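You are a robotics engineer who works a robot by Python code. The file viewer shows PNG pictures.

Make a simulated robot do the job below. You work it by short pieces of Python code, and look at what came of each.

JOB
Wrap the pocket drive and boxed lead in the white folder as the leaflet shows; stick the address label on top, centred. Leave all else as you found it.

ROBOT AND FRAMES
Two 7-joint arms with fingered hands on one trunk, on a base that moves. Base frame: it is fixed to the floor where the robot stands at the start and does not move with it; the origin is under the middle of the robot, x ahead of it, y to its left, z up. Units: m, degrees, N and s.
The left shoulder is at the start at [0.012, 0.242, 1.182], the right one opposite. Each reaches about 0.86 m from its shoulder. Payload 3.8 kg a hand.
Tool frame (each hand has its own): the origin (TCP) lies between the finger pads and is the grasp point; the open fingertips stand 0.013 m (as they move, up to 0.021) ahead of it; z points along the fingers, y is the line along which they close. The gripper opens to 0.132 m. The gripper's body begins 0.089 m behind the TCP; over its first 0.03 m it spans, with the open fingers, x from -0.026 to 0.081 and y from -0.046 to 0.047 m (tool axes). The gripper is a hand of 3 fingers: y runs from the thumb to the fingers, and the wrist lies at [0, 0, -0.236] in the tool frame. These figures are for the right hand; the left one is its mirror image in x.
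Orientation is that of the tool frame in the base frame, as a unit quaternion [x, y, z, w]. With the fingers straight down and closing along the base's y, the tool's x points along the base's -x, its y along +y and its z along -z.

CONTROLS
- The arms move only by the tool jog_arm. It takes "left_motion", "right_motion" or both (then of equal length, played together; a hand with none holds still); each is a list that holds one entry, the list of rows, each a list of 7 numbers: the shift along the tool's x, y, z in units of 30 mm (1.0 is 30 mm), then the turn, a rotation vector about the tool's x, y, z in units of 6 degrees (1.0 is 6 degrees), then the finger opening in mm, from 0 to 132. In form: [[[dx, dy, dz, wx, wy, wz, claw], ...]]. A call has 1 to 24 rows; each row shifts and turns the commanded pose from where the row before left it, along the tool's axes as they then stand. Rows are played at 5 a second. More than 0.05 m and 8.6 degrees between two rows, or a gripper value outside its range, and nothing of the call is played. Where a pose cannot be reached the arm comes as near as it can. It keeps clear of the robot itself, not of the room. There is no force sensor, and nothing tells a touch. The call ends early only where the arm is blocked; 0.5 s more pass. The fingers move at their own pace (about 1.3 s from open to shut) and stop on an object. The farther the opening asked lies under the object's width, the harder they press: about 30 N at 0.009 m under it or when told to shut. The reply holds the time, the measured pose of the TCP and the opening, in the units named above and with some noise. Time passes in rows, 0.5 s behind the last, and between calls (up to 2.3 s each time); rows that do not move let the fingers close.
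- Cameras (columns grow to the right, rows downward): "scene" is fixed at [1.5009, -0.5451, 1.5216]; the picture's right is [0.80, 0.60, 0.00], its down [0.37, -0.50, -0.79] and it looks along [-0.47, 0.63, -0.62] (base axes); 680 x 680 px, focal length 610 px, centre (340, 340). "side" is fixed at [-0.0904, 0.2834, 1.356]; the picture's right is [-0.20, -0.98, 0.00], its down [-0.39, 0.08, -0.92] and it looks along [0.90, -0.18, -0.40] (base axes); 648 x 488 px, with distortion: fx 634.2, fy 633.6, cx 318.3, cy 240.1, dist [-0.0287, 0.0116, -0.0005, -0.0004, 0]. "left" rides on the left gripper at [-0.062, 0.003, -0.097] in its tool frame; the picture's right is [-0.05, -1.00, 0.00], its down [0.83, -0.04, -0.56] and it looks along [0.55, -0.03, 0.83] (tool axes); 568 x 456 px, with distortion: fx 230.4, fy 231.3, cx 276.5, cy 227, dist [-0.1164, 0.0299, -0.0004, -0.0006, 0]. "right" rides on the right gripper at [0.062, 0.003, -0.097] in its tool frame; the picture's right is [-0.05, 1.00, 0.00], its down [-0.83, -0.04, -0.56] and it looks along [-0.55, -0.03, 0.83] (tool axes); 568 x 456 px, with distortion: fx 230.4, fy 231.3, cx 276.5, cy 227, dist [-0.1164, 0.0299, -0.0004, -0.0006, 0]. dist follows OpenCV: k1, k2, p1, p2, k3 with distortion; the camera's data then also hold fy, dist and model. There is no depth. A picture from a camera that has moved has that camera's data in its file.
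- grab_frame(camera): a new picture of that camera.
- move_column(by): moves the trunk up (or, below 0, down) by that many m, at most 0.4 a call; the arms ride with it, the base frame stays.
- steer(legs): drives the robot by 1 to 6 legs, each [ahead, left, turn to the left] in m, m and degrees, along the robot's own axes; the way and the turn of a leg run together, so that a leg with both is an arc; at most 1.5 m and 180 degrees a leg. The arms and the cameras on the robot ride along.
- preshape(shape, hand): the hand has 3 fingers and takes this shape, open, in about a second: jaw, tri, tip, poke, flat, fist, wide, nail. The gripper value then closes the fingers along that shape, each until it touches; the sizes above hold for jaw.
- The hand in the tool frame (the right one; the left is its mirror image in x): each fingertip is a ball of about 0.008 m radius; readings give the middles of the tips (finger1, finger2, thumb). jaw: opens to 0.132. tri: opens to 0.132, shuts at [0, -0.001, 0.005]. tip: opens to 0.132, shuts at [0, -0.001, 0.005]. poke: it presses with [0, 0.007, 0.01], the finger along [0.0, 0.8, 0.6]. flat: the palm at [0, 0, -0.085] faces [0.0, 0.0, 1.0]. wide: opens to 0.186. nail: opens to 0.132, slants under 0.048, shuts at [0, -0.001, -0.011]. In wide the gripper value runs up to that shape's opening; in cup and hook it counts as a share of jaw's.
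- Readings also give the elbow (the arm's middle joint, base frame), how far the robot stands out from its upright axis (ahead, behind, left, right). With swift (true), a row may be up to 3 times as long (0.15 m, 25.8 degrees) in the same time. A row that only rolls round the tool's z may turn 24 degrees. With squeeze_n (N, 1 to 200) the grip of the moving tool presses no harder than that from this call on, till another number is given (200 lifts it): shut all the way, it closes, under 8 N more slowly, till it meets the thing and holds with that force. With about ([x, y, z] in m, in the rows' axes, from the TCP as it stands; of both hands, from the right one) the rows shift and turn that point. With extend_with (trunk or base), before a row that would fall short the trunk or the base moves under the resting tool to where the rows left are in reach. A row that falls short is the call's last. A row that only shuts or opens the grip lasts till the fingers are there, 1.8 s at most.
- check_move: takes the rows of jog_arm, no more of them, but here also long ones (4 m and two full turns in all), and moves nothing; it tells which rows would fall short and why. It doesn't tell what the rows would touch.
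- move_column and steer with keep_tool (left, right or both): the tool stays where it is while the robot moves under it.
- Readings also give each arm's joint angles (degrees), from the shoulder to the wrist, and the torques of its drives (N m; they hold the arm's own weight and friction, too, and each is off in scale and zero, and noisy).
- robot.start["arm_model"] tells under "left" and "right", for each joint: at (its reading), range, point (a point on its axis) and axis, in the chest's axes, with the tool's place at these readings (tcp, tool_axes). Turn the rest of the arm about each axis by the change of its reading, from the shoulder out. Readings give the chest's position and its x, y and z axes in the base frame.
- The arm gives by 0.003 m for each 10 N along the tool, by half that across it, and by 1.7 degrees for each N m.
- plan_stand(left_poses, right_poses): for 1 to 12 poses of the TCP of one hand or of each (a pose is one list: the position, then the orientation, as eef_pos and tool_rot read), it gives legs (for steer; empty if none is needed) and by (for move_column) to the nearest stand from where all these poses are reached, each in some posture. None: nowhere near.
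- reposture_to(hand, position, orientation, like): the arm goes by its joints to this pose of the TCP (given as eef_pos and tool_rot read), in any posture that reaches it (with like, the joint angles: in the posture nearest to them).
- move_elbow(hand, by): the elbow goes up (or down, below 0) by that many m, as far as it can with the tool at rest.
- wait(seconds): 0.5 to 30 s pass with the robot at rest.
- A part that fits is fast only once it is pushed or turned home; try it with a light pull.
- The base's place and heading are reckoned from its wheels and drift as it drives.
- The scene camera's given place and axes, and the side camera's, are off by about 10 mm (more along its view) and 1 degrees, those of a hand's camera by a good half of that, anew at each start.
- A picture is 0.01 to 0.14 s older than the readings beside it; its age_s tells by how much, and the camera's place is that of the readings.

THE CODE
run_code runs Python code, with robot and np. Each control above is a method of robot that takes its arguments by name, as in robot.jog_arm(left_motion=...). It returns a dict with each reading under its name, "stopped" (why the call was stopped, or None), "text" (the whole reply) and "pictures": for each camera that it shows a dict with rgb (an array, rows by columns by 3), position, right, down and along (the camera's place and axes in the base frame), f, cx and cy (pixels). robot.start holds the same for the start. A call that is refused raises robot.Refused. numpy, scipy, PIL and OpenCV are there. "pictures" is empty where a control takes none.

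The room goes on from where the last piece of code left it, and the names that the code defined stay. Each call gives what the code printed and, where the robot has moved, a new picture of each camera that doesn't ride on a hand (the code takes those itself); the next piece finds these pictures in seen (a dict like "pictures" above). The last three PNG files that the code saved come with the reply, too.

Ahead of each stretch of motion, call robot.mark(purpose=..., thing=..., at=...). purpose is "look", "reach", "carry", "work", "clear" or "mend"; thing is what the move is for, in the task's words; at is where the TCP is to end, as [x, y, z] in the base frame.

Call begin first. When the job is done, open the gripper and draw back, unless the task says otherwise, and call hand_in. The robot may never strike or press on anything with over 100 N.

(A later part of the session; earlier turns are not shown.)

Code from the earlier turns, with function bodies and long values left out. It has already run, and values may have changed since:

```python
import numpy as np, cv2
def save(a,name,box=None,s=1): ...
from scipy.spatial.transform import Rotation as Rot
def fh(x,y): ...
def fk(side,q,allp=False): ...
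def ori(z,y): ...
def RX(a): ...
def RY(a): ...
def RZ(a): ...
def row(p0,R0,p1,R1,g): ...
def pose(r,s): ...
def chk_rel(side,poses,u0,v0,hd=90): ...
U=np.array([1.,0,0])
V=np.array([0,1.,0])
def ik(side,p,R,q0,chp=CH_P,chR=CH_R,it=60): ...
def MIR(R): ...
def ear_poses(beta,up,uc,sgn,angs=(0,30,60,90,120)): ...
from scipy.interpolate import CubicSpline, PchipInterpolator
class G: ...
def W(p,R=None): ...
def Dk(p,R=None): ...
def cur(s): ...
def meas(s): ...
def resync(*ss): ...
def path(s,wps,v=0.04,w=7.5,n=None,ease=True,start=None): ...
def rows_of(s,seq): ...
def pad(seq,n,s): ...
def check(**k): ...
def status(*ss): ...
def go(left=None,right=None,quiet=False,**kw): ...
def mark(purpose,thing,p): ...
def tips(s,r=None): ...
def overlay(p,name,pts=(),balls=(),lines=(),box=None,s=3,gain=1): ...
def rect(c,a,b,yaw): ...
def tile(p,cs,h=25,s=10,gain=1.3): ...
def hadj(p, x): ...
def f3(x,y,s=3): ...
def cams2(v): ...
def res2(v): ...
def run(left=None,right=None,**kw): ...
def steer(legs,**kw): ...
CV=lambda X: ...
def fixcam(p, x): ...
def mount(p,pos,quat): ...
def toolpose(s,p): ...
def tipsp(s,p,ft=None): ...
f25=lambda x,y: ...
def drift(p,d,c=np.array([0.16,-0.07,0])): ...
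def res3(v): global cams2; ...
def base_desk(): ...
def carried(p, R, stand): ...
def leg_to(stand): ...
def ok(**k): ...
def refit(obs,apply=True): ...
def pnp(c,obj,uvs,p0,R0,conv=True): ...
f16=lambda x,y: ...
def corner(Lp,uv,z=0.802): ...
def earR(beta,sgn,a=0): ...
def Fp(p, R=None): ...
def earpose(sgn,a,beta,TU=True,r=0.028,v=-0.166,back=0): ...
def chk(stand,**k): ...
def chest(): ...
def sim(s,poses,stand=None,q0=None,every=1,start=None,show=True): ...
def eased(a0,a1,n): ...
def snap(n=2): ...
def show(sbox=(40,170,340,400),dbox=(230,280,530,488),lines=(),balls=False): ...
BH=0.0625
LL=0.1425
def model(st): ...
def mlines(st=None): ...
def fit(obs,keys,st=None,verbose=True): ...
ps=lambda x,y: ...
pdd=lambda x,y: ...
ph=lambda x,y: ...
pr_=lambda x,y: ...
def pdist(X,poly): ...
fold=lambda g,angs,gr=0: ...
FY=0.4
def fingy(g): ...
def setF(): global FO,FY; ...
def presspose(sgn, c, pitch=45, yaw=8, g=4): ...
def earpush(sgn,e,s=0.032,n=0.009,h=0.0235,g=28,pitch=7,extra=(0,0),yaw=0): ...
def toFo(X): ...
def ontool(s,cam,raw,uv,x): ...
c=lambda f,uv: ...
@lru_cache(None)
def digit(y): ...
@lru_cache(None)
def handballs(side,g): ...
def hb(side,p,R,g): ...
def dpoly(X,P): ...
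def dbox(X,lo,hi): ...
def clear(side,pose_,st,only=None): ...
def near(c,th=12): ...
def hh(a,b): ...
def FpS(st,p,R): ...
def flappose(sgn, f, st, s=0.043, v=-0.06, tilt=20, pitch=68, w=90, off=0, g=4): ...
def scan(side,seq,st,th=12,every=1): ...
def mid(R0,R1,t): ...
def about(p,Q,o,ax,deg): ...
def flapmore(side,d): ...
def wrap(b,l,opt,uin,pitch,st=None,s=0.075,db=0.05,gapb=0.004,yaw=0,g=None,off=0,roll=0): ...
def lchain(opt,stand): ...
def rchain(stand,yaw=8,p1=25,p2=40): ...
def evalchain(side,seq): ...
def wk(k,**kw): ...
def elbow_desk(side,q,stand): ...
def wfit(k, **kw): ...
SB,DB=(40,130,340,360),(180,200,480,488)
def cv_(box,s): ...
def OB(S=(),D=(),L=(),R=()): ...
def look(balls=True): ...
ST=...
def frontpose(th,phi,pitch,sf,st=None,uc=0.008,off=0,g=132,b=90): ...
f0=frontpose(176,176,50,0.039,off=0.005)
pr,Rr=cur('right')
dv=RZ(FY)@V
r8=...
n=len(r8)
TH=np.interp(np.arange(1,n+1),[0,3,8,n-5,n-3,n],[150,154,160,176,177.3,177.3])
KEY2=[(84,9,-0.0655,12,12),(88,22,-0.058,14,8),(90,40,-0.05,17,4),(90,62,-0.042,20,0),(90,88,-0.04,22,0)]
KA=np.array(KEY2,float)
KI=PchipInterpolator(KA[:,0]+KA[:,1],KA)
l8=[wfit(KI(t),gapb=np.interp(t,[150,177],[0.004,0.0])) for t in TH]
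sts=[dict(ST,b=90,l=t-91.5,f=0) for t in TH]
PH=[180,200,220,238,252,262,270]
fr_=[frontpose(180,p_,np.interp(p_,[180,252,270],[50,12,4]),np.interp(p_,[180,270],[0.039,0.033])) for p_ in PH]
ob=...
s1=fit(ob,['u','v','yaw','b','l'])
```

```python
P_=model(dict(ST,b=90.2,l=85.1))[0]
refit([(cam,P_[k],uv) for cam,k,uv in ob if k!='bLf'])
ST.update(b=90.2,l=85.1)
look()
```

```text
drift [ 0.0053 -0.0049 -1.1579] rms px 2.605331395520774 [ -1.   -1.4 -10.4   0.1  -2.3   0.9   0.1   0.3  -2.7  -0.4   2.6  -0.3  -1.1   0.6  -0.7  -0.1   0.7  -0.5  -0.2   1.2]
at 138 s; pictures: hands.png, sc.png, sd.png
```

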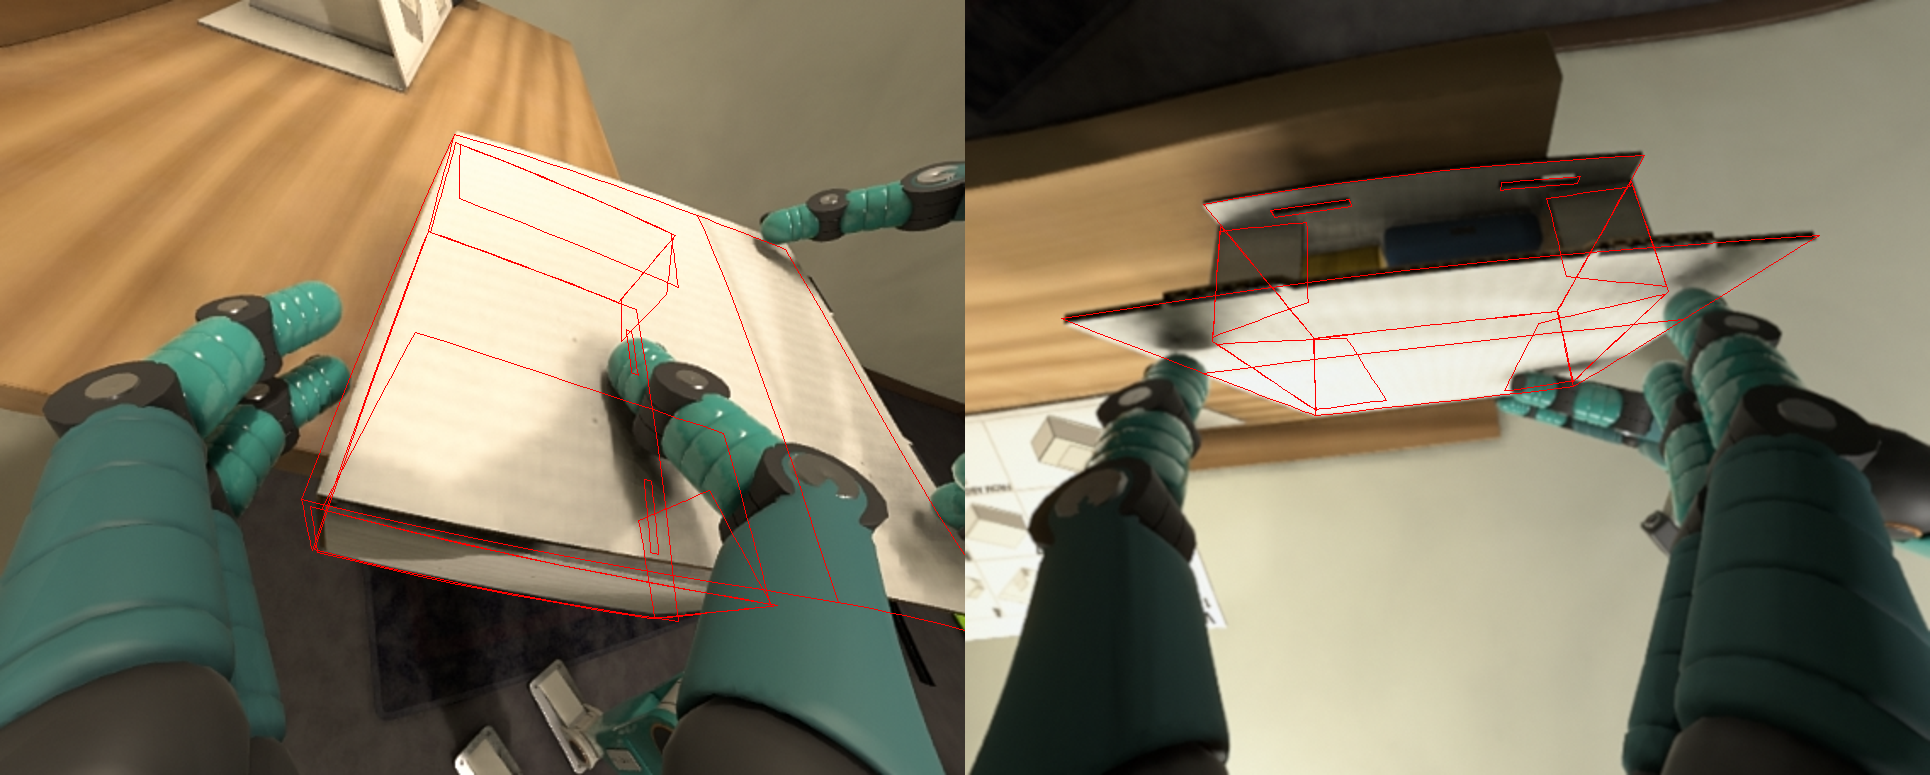

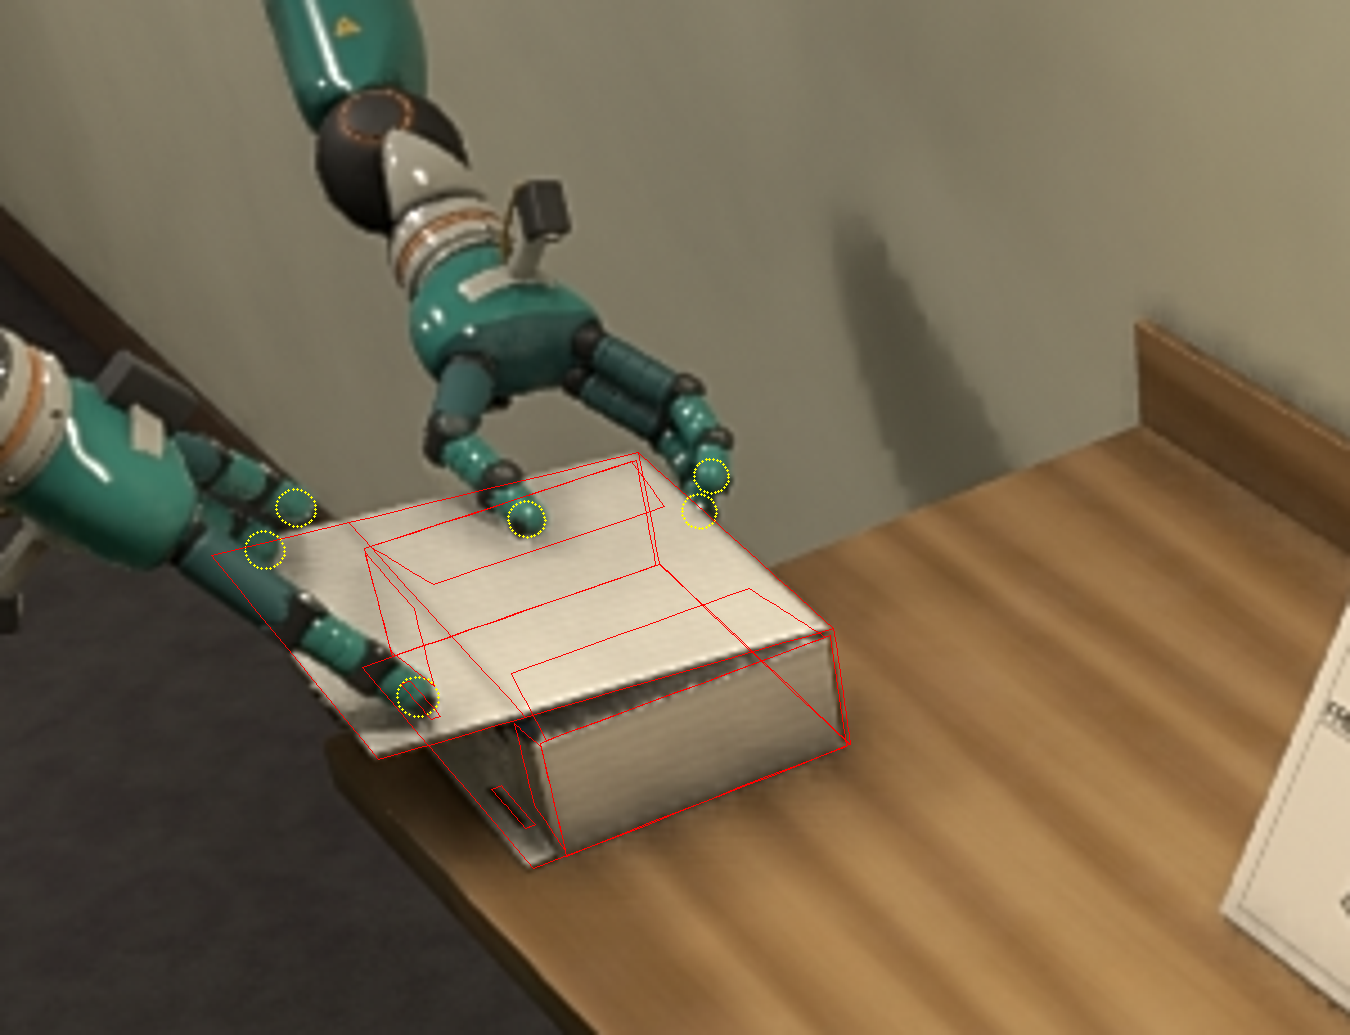

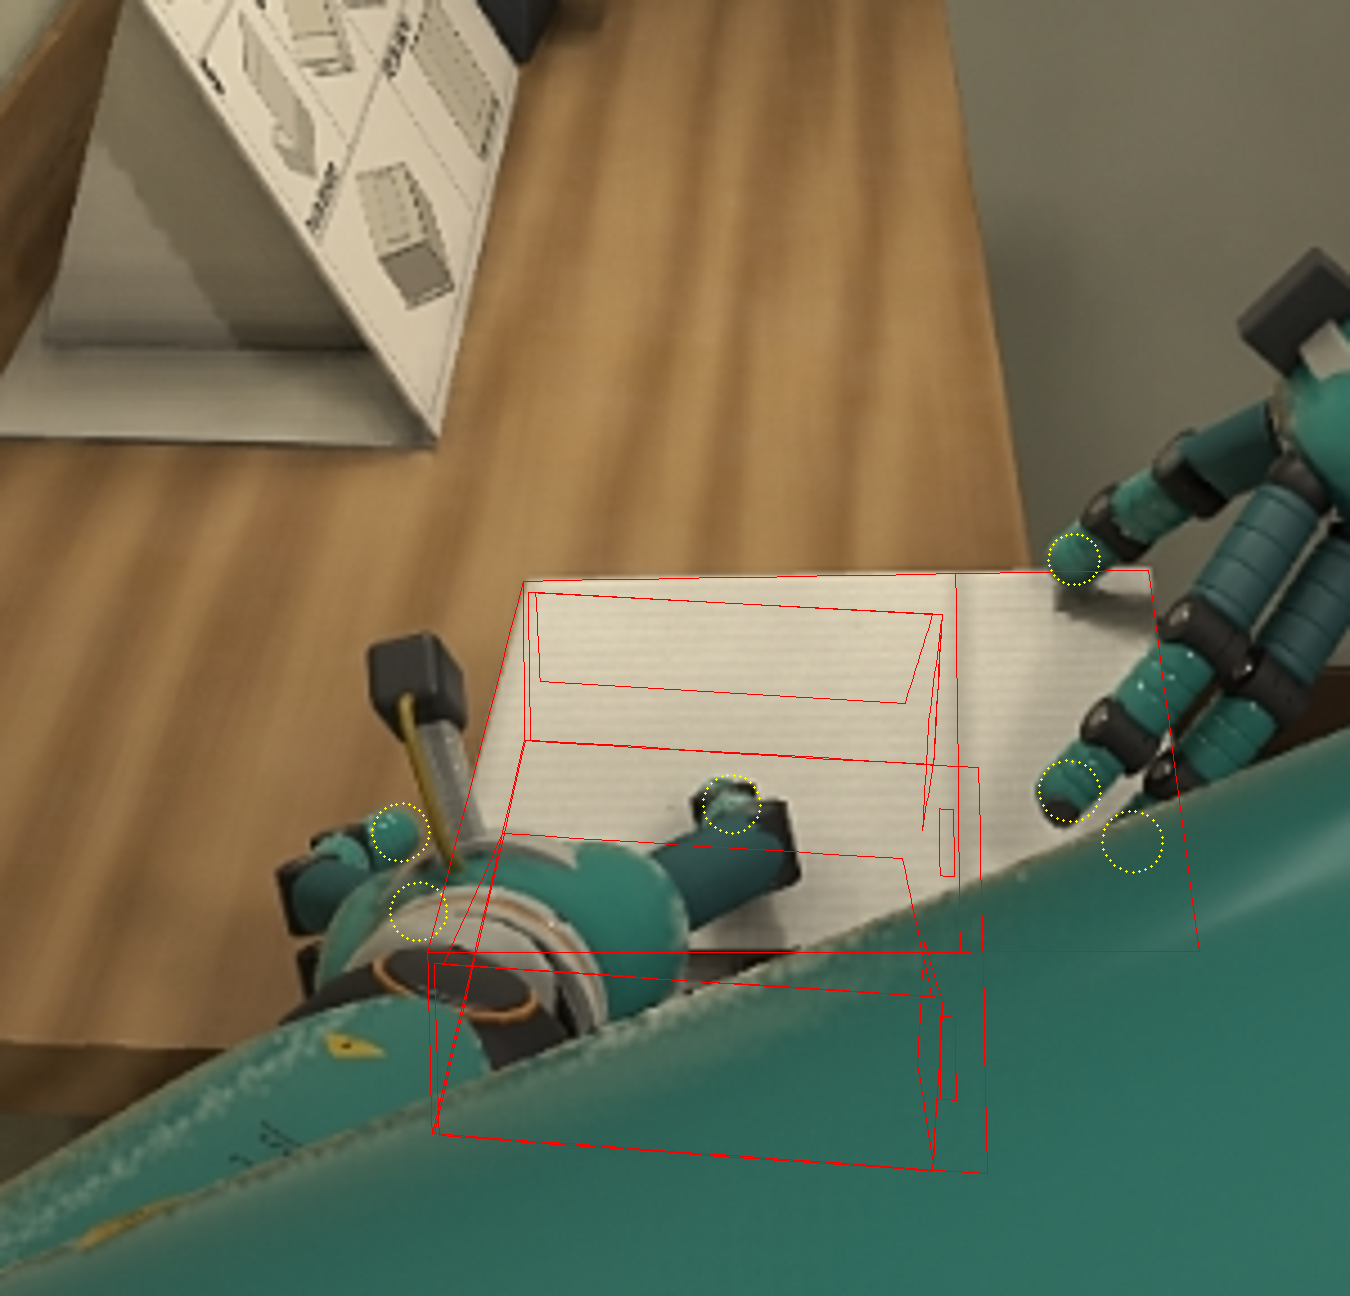

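```python
setF()
KEY2[-1]=(90,88,-0.042,22,0);KEY2.append((90,94,-0.042,22.5,0))
KA=np.array(KEY2,float);KI=PchipInterpolator(KA[:,0]+KA[:,1],KA)
pL0,RL0=cur('left');gL=G.g['left'];dv=RZ(FY)@V
PHI=eased(172,252,18)
thf=PchipInterpolator([170,175,183,232,252,270],[175,175,180,180,176.3,176.3])
def fpose(phi,th=None,**kw):
    return frontpose(float(thf(phi)) if th is None else th,phi,np.interp(phi,[175,252,270],[50,12,4]),np.interp(phi,[175,270],[0.039,0.033]),uc=0.006,**kw)
r9=[fpose(p_) for p_ in PHI]
dz=np.interp(PHI,[172,184,228,246],[0,-0.0075,-0.0075,0])
# left: tip the hand about its back fingertip so that the thumb goes down by dz
X,r,N=hb('left',pL0,RL0,gL);fb=X[N.index('f-Dtip')];tt=X[N.index('thDtip')];print(toFo(fb),toFo(tt),toFo(X[N.index('f+Dtip')]))
def lpose(dz,dvv=0):
    M=Rot.from_rotvec(RZ(FY)@U*(-dz/abs((tt-fb)@dv))).as_matrix();return (fb+M@(pL0-fb)+dvv*dv,M@RL0,gL)
l9=[lpose(d) for d in dz]
X,r,N=hb('left',*l9[8]);print(toFo(X[N.index('thDtip')]),toFo(X[N.index('f-Dtip')]))
print(np.round(r9[0][0]-cur('right')[0],4));scan('right',r9,[dict(ST,l=float(thf(p_))-90,f=p_-float(thf(p_))) for p_ in PHI],8,every=3)
mark('work','front panel of the folder',r9[-1][0])
run(left=l9,right=r9)
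ST.update(b=90,l=86.3,f=75.7);look()
```

```text
[-0.0591  0.0121  0.0427] [-0.0441 -0.0733  0.0756] [-0.0506  0.0186  0.0641]
[-0.0441 -0.0758  0.068 ] [-0.0591  0.0121  0.0427]
[-0.0001 -0.0006 -0.0014]
r 0 {'f': (0.0, 'thDtip')}
r 3 {'f': (-0.1, 'thDtip')}
r 6 {'f': (-0.3, 'thDtip')}
r 9 {'f': (-0.5, 'thDtip')}
r 12 {'f': (-0.7, 'thDtip')}
r 15 {'f': (-0.9, 'thDtip')}
r 17 {'f': (-0.9, 'thDtip')}
left at [-0.2452 -0.0124  0.8693] err mm [-0.   2.   1.9] deg [ 0.3  0.  -0. ] gap 0.079 q [39.0, 73.3, -66.9, 115.8, -41.2, -13.2, -147.8] tq [8.03, 6.73, 6.14, 3.84, -0.14, 0.16, 0.0]
right at [-0.1923 -0.1543  0.8471] err mm [-0.6 -0.9  2.7] deg [-0.3  0.3  0.6] gap 0.1319 q [58.3, 44.0, -96.7, 112.5, -49.9, -44.2, 23.1] tq [12.19, 3.28, 4.08, 2.37, -0.17, -0.89, -0.16]
at 142 s; pictures: scene, side, hands.png, sc.png, sd.png
```

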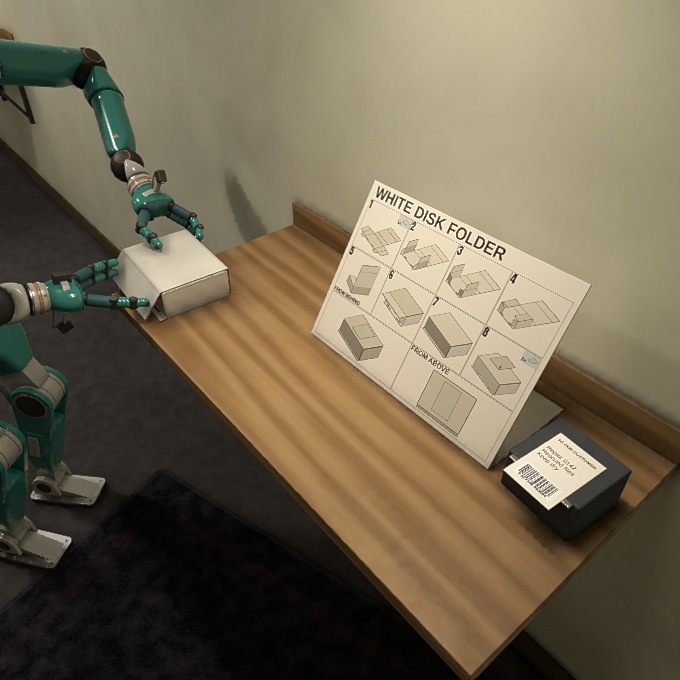

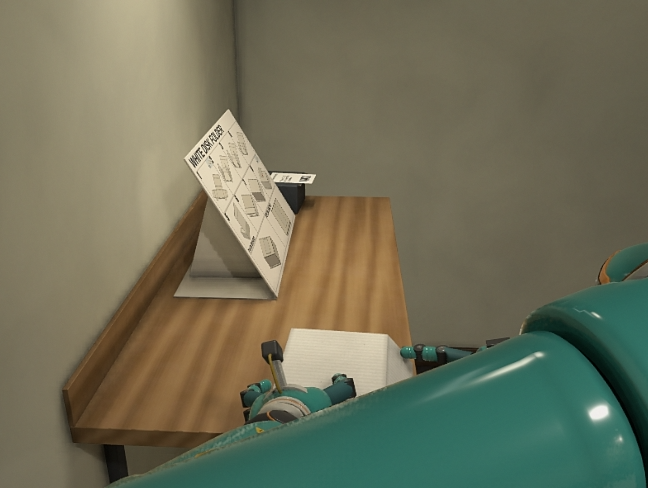

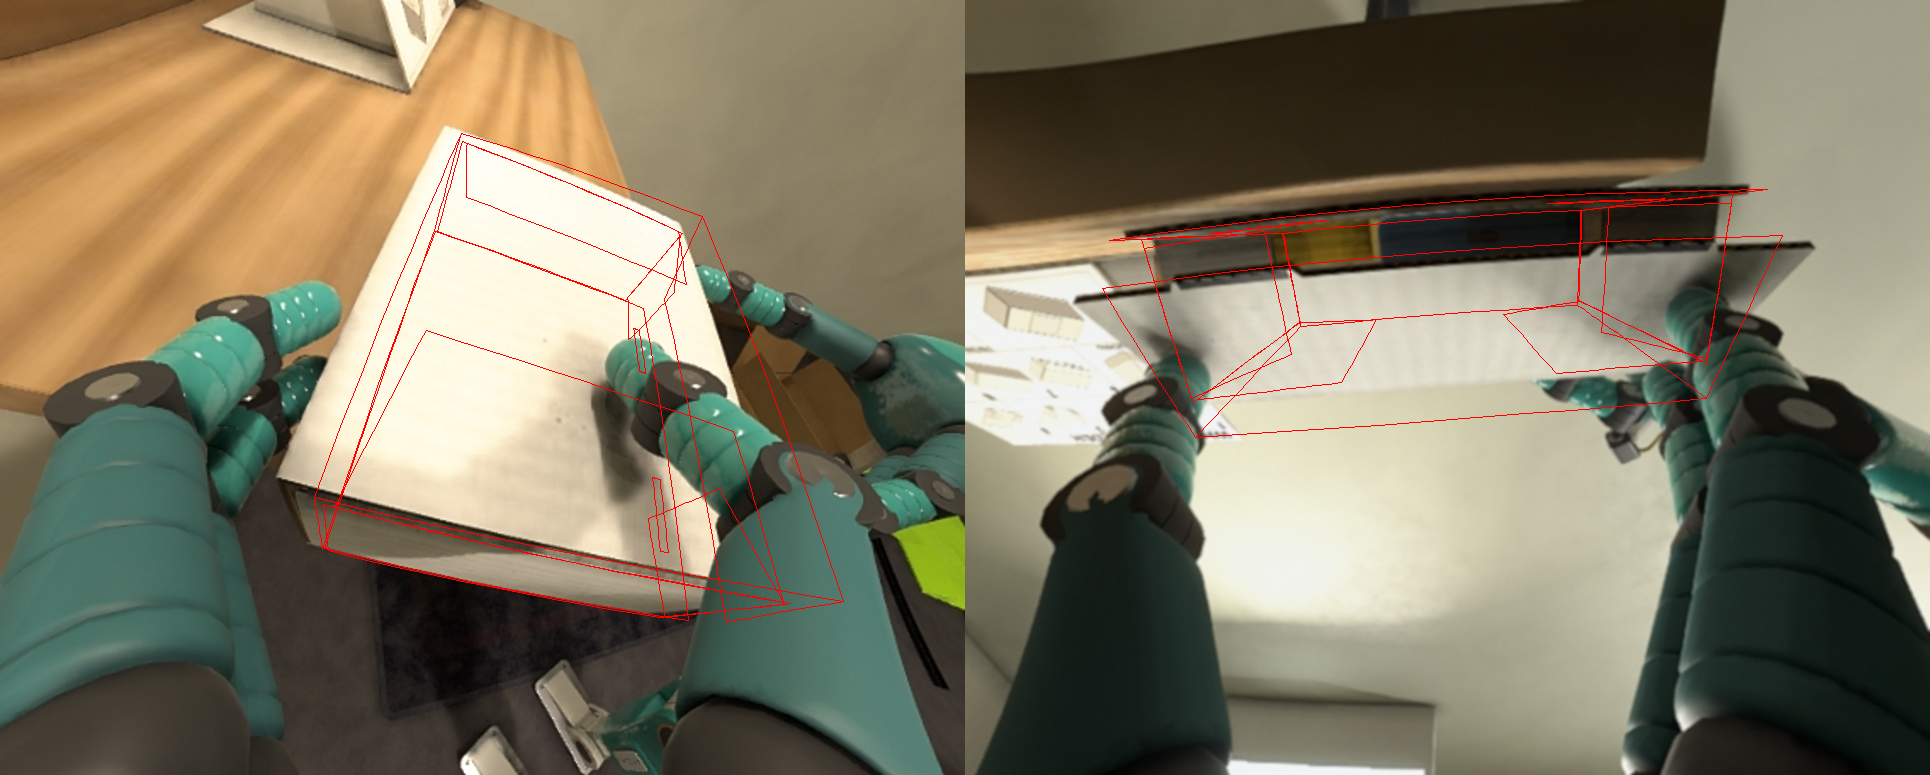

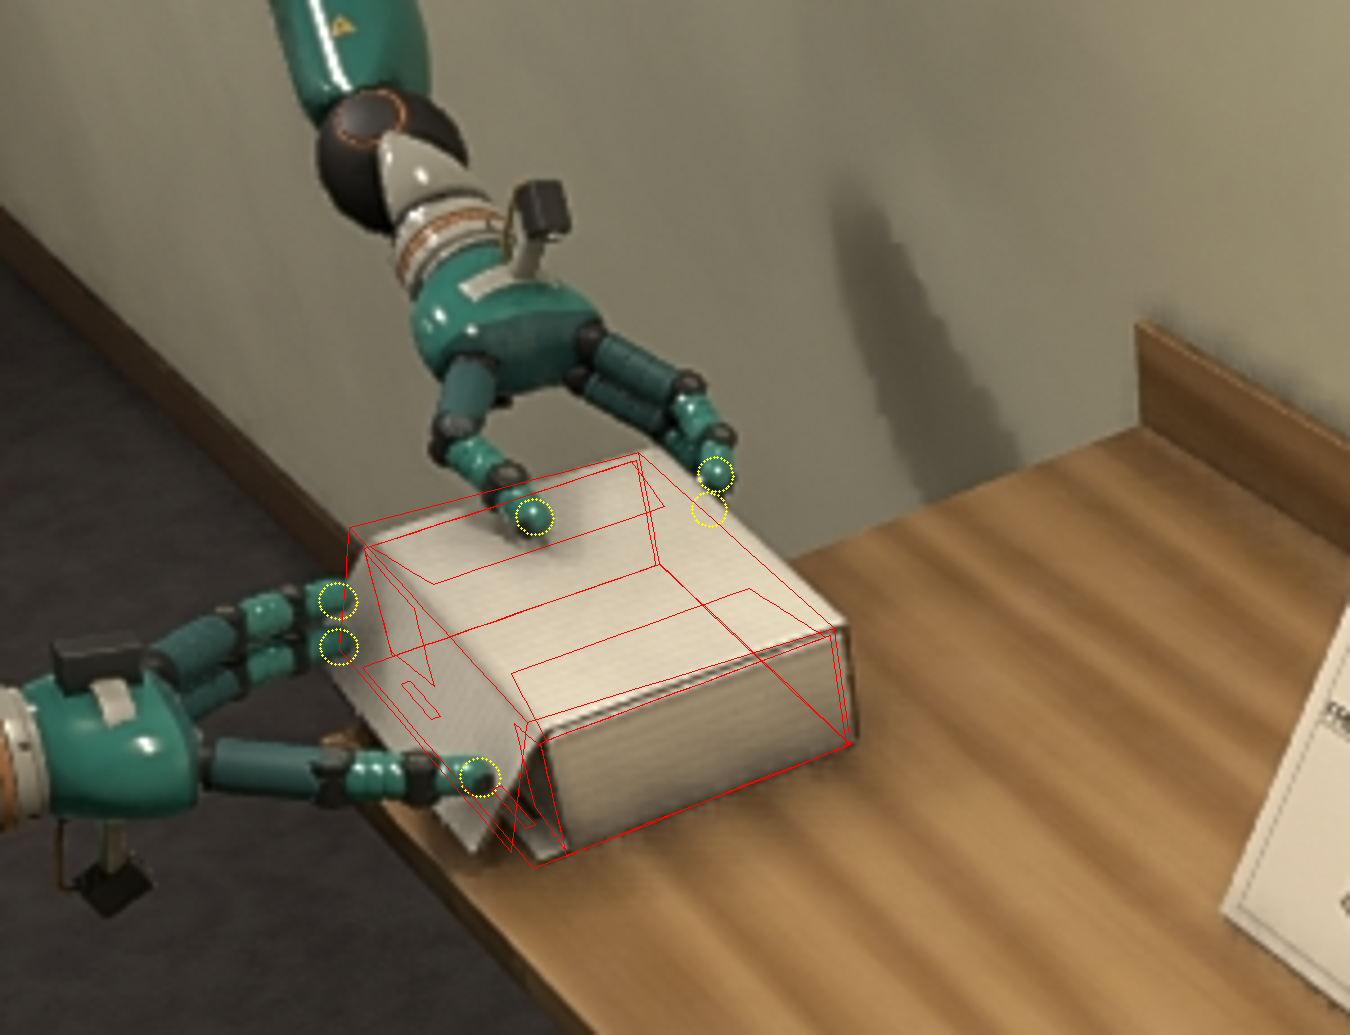

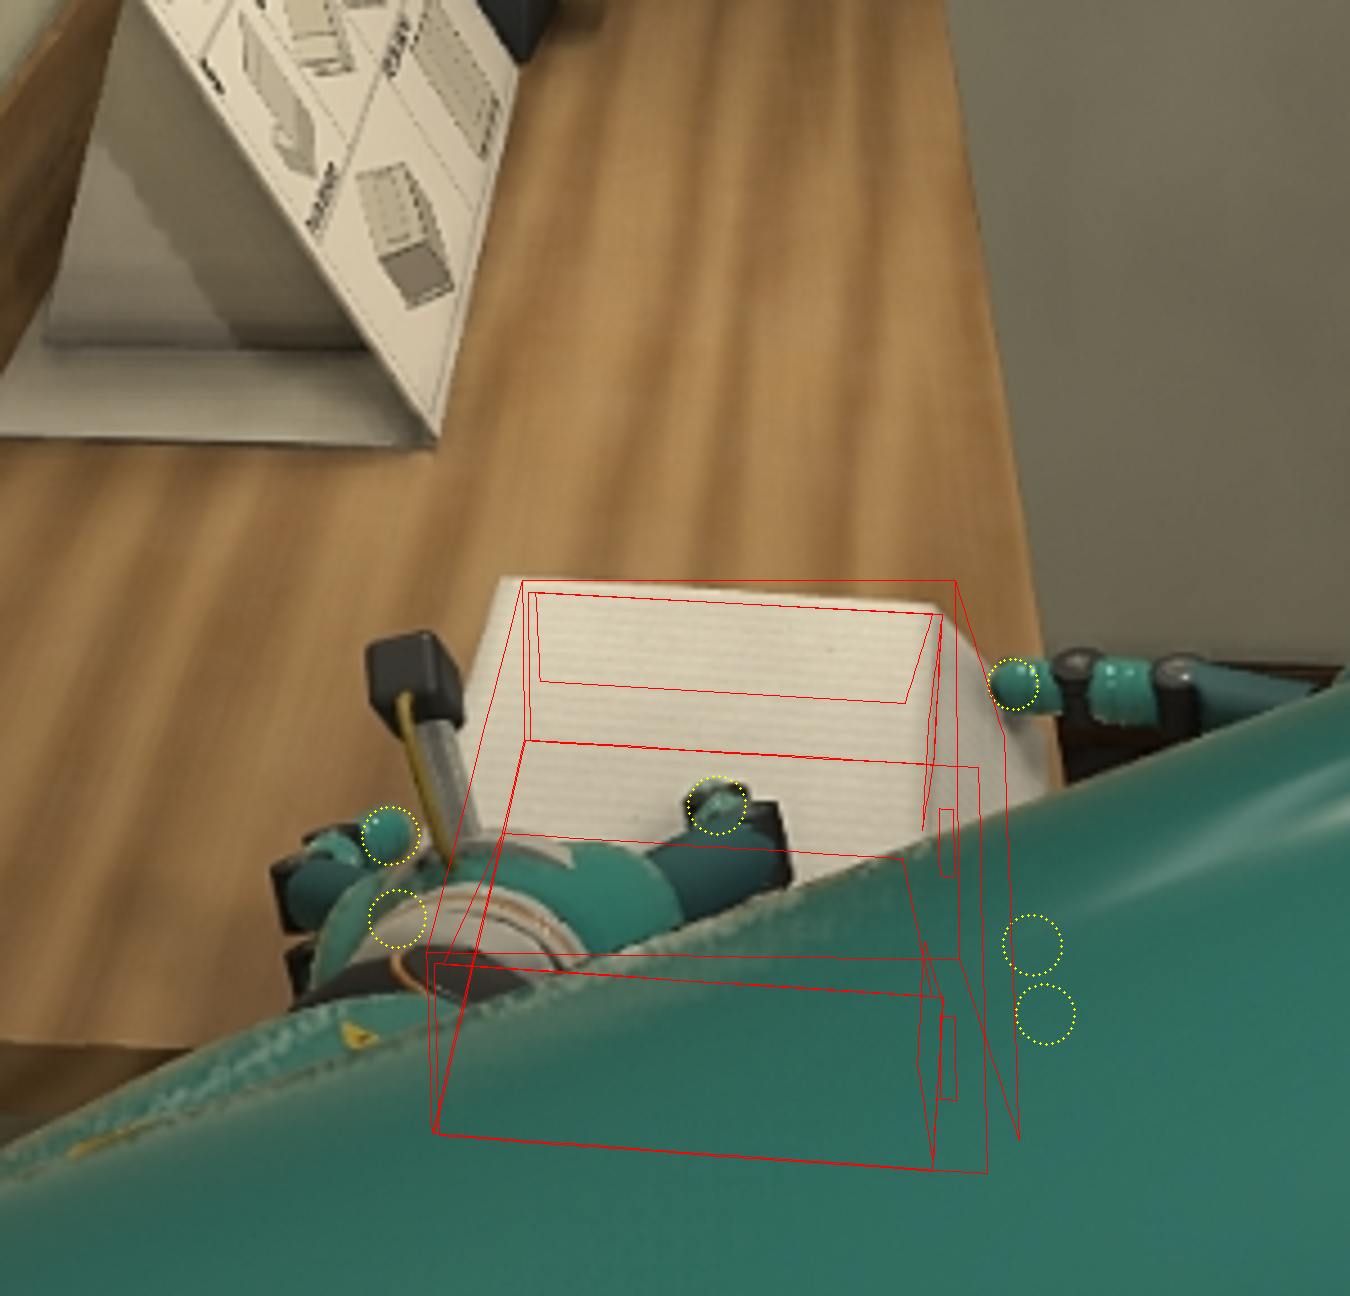

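```python
ST=fit(OB(S=[('f1R',(474,853)),('l1R',(542,738)),('b1R',(848,624)),('bRf',(541,863)),('b0R',(856,740)),('b1L',(652,448))],D=[('b1R',(502,578)),('l1R',(936,604))],L=[('b1R',(445,128)),('b1L',(279,481)),('l1R',(680,222))],R=[('f1R',(1076,300)),('f1L',(1813,245)),('bRf',(1126,235)),('bLf',(1748,188))]),['u','v','yaw','b','l','f'])
setF()
def contacts():
    P=model(ST)[0];F=toFo(P['l1R']);ph_=np.radians(ST['b']+ST['l']+ST['f']);e=np.array([0,np.cos(ph_),np.sin(ph_)]);n=np.array([0,np.sin(ph_),-np.cos(ph_)])
    for s in('left','right'):
        T=np.array([toFo(Dk(t)) for t in tips(s)]);print(s,np.round(T,4).tolist())
    print('s_f',np.round((T-F)@e,4),'gap',np.round((T-F)@n-0.0095,4),'tab tip',np.round(F+0.065*e,4))
contacts();print(G.last['left_fingertips'],G.last['right_fingertips'])
show(sbox=SB,dbox=DB,lines=mlines(),balls=True)
```

```text
{'u': -0.1886, 'v': 0.0191, 'yaw': -3.3, 'b': 89.5, 'l': 89.7, 'f': 54.4} rms 1.17 [ 2.2  0.9  0.4 -1.8  0.1 -0.1  1.2 -0.2  1.6  0.1  0.7 -0.1  0.1  0.  -0.5 -1.2  2.1 -0.3 -1.5  0.9  2.6  0.3 -0.8  0.7 -0.  -0.9 -0.4  2.4  0.3  1.9]
left [[-0.0522, 0.0126, 0.0661], [-0.0607, 0.0098, 0.0439], [-0.0449, -0.0795, 0.0787]]
right [[-0.0688, -0.1734, 0.0341], [-0.0683, -0.1684, 0.0569], [0.0814, -0.1656, 0.0449]]
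s_f [0.0441 0.0228 0.0308] gap [-0.0011  0.0085 -0.0009] tab tip [ 0.0975 -0.1791  0.0123]
[[-0.0115, 0.0458, 0.0046], [0.0122, 0.0494, 0.0049], [-0.0009, -0.0469, 0.0039]] [[0.0119, 0.0748, 0.0052], [-0.0115, 0.0744, 0.0052], [-0.0006, -0.0754, 0.005]]
at 142 s; pictures: hands.png, sc.png, sd.png
```

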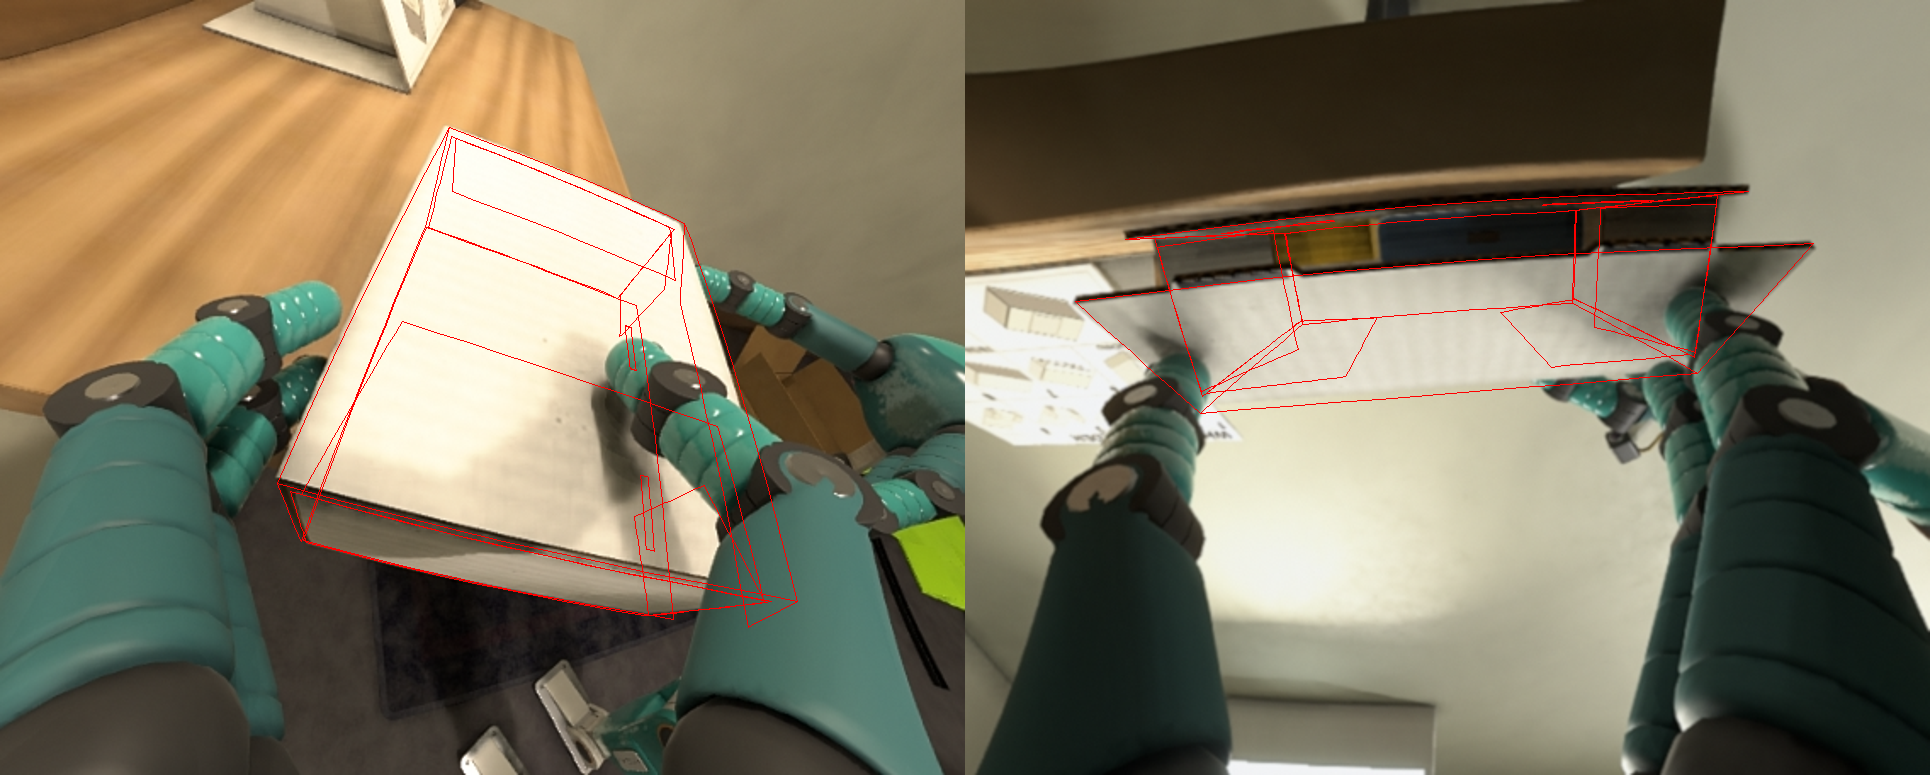

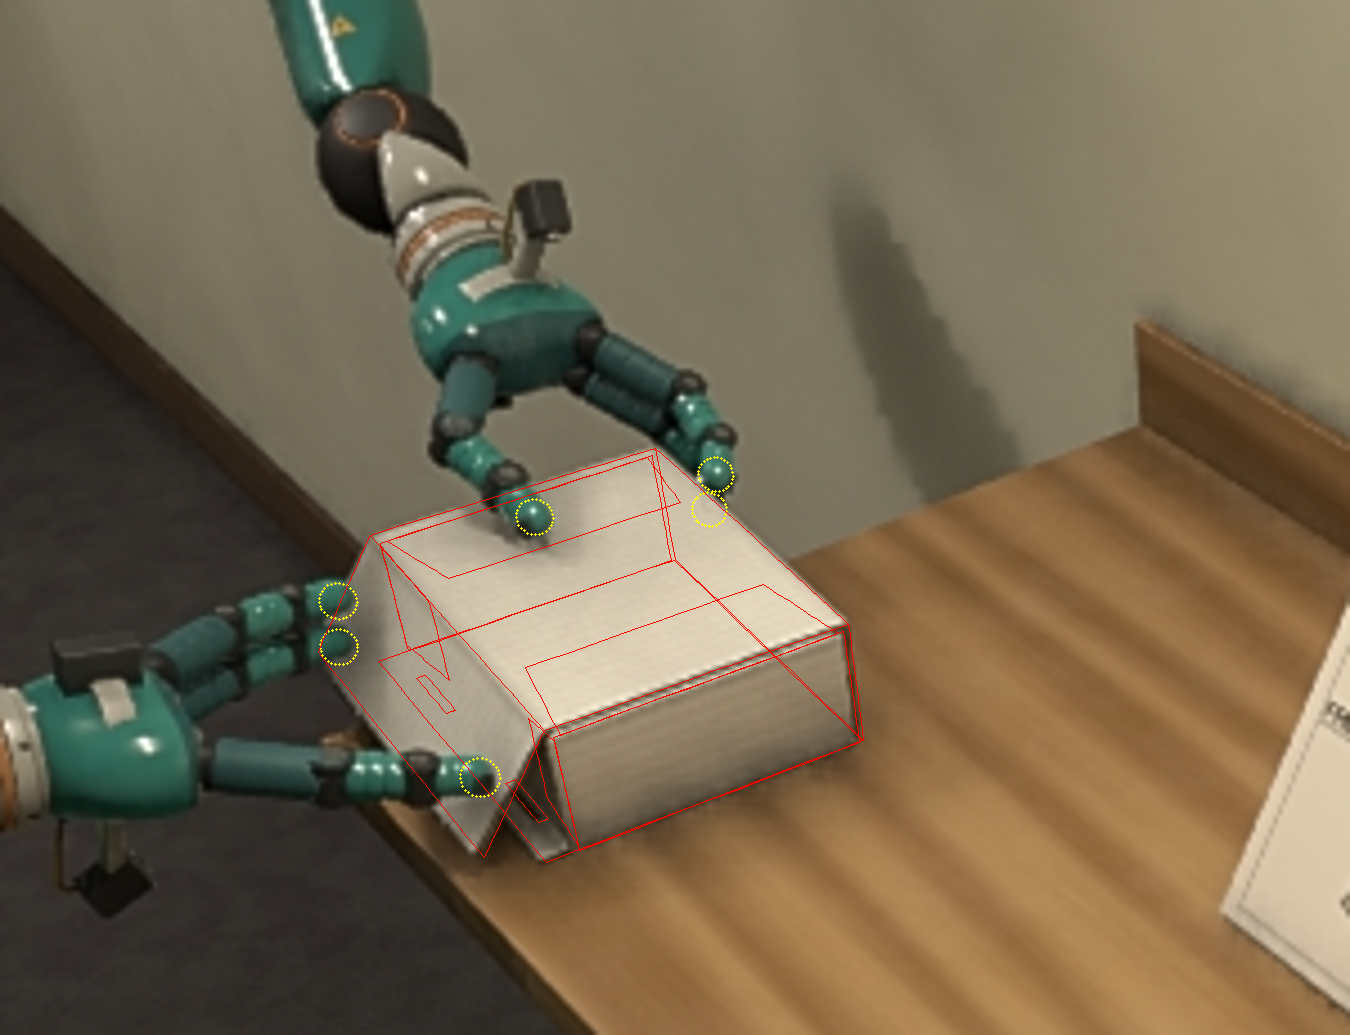

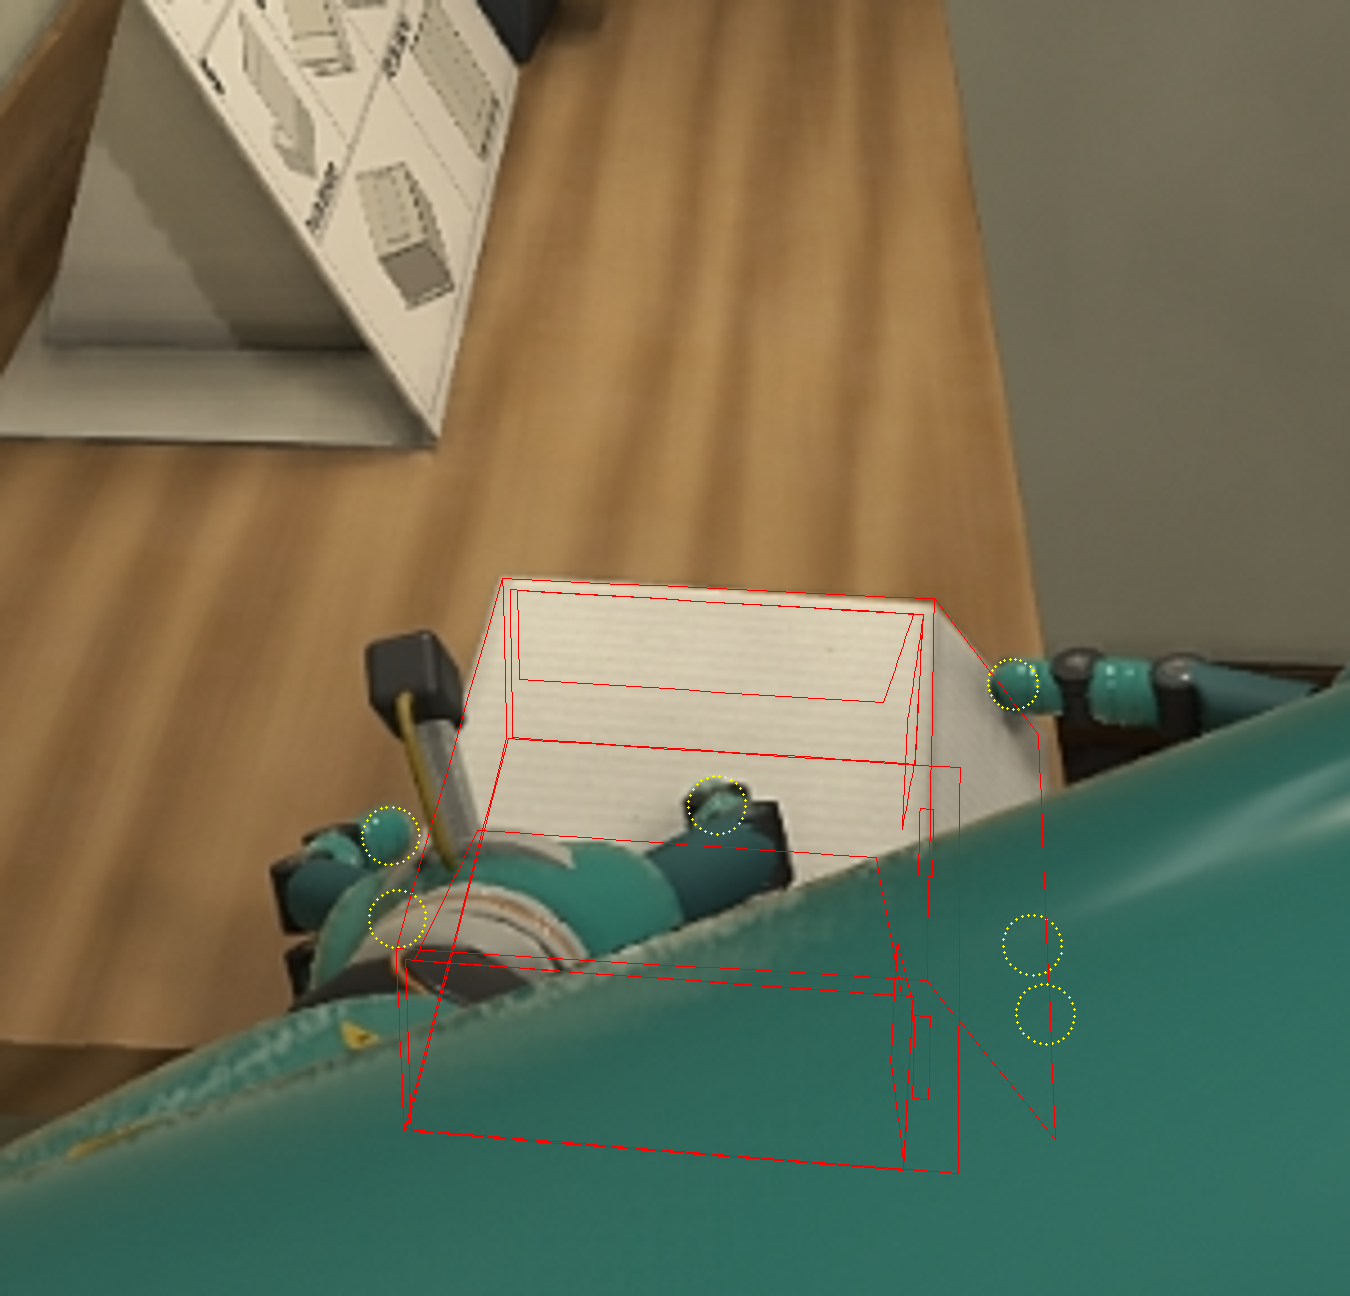

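```python
dv=RZ(FY)@V
def fp2(th,phi,**kw): return frontpose(th,phi,np.interp(phi,[233.6,256,270],[12.3,7,3]),np.interp(phi,[233.6,256,270],[0.0315,0.030,0.029]),uc=0.0065,**kw)
a0=fp2(179.3,233.6);d0=cur('right')[0]-a0[0];print(d0,np.degrees(Rot.from_matrix(cur('right')[1]@a0[1].T).as_rotvec()))
PHI=[236,240,245,249,252,254,255.5,256];THE=[179.5,179.7,179.8,179.7,179.2,178.2,177.3,177.0]
r10=[]
for i,(t,p_) in enumerate(zip(THE,PHI)):
    q=fp2(t,p_,off=-0.001);r10.append((q[0]+d0*max(0,1-(i+1)/4),q[1],132))
l10=[lpose(0,-0.002*min(1,(i+1)/5)) for i in range(len(PHI))]
print(np.round([toFo(x[0]) for x in r10],4).tolist())
run(left=l10,right=r10)
ST.update(b=90,l=87,f=79);look();contacts()
```

```text
[ 0.0003  0.0012 -0.0038] [ 0.2502 -1.0569 -0.4306]
[[0.0067, -0.1708, 0.0421], [0.0066, -0.1693, 0.0407], [0.0066, -0.1672, 0.0393], [0.0065, -0.1655, 0.0391], [0.0065, -0.1639, 0.0394], [0.0065, -0.1627, 0.0413], [0.0065, -0.1618, 0.0431], [0.0065, -0.1615, 0.0437]]
left at [-0.2458 -0.012   0.8682] err mm [-0.5  4.4  0.8] deg [0.7 0.  0.3] gap 0.0778 q [39.2, 73.3, -67.4, 115.9, -41.1, -13.7, -148.0] tq [7.92, 5.07, 5.08, 6.02, -0.13, 1.02, 0.1]
right at [-0.1905 -0.1451  0.8442] err mm [ 0.8 -2.5 -0.5] deg [-0.9  0.2  0.8] gap 0.1319 q [55.0, 41.6, -94.6, 108.1, -58.4, -44.1, 27.9] tq [13.79, 2.76, 6.03, 3.3, -0.29, -1.16, 0.02]
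left [[-0.0529, 0.0131, 0.0653], [-0.0623, 0.0085, 0.0442], [-0.0453, -0.0791, 0.0773]]
right [[-0.0675, -0.1627, 0.0312], [-0.067, -0.1595, 0.0544], [0.0821, -0.1576, 0.0413]]
s_f [0.0429 0.0196 0.0319] gap [ 0.0024  0.0048 -0.0001] tab tip [ 0.0975 -0.1565  0.0069]
at 144 s; pictures: scene, side, hands.png, sc.png, sd.png
```

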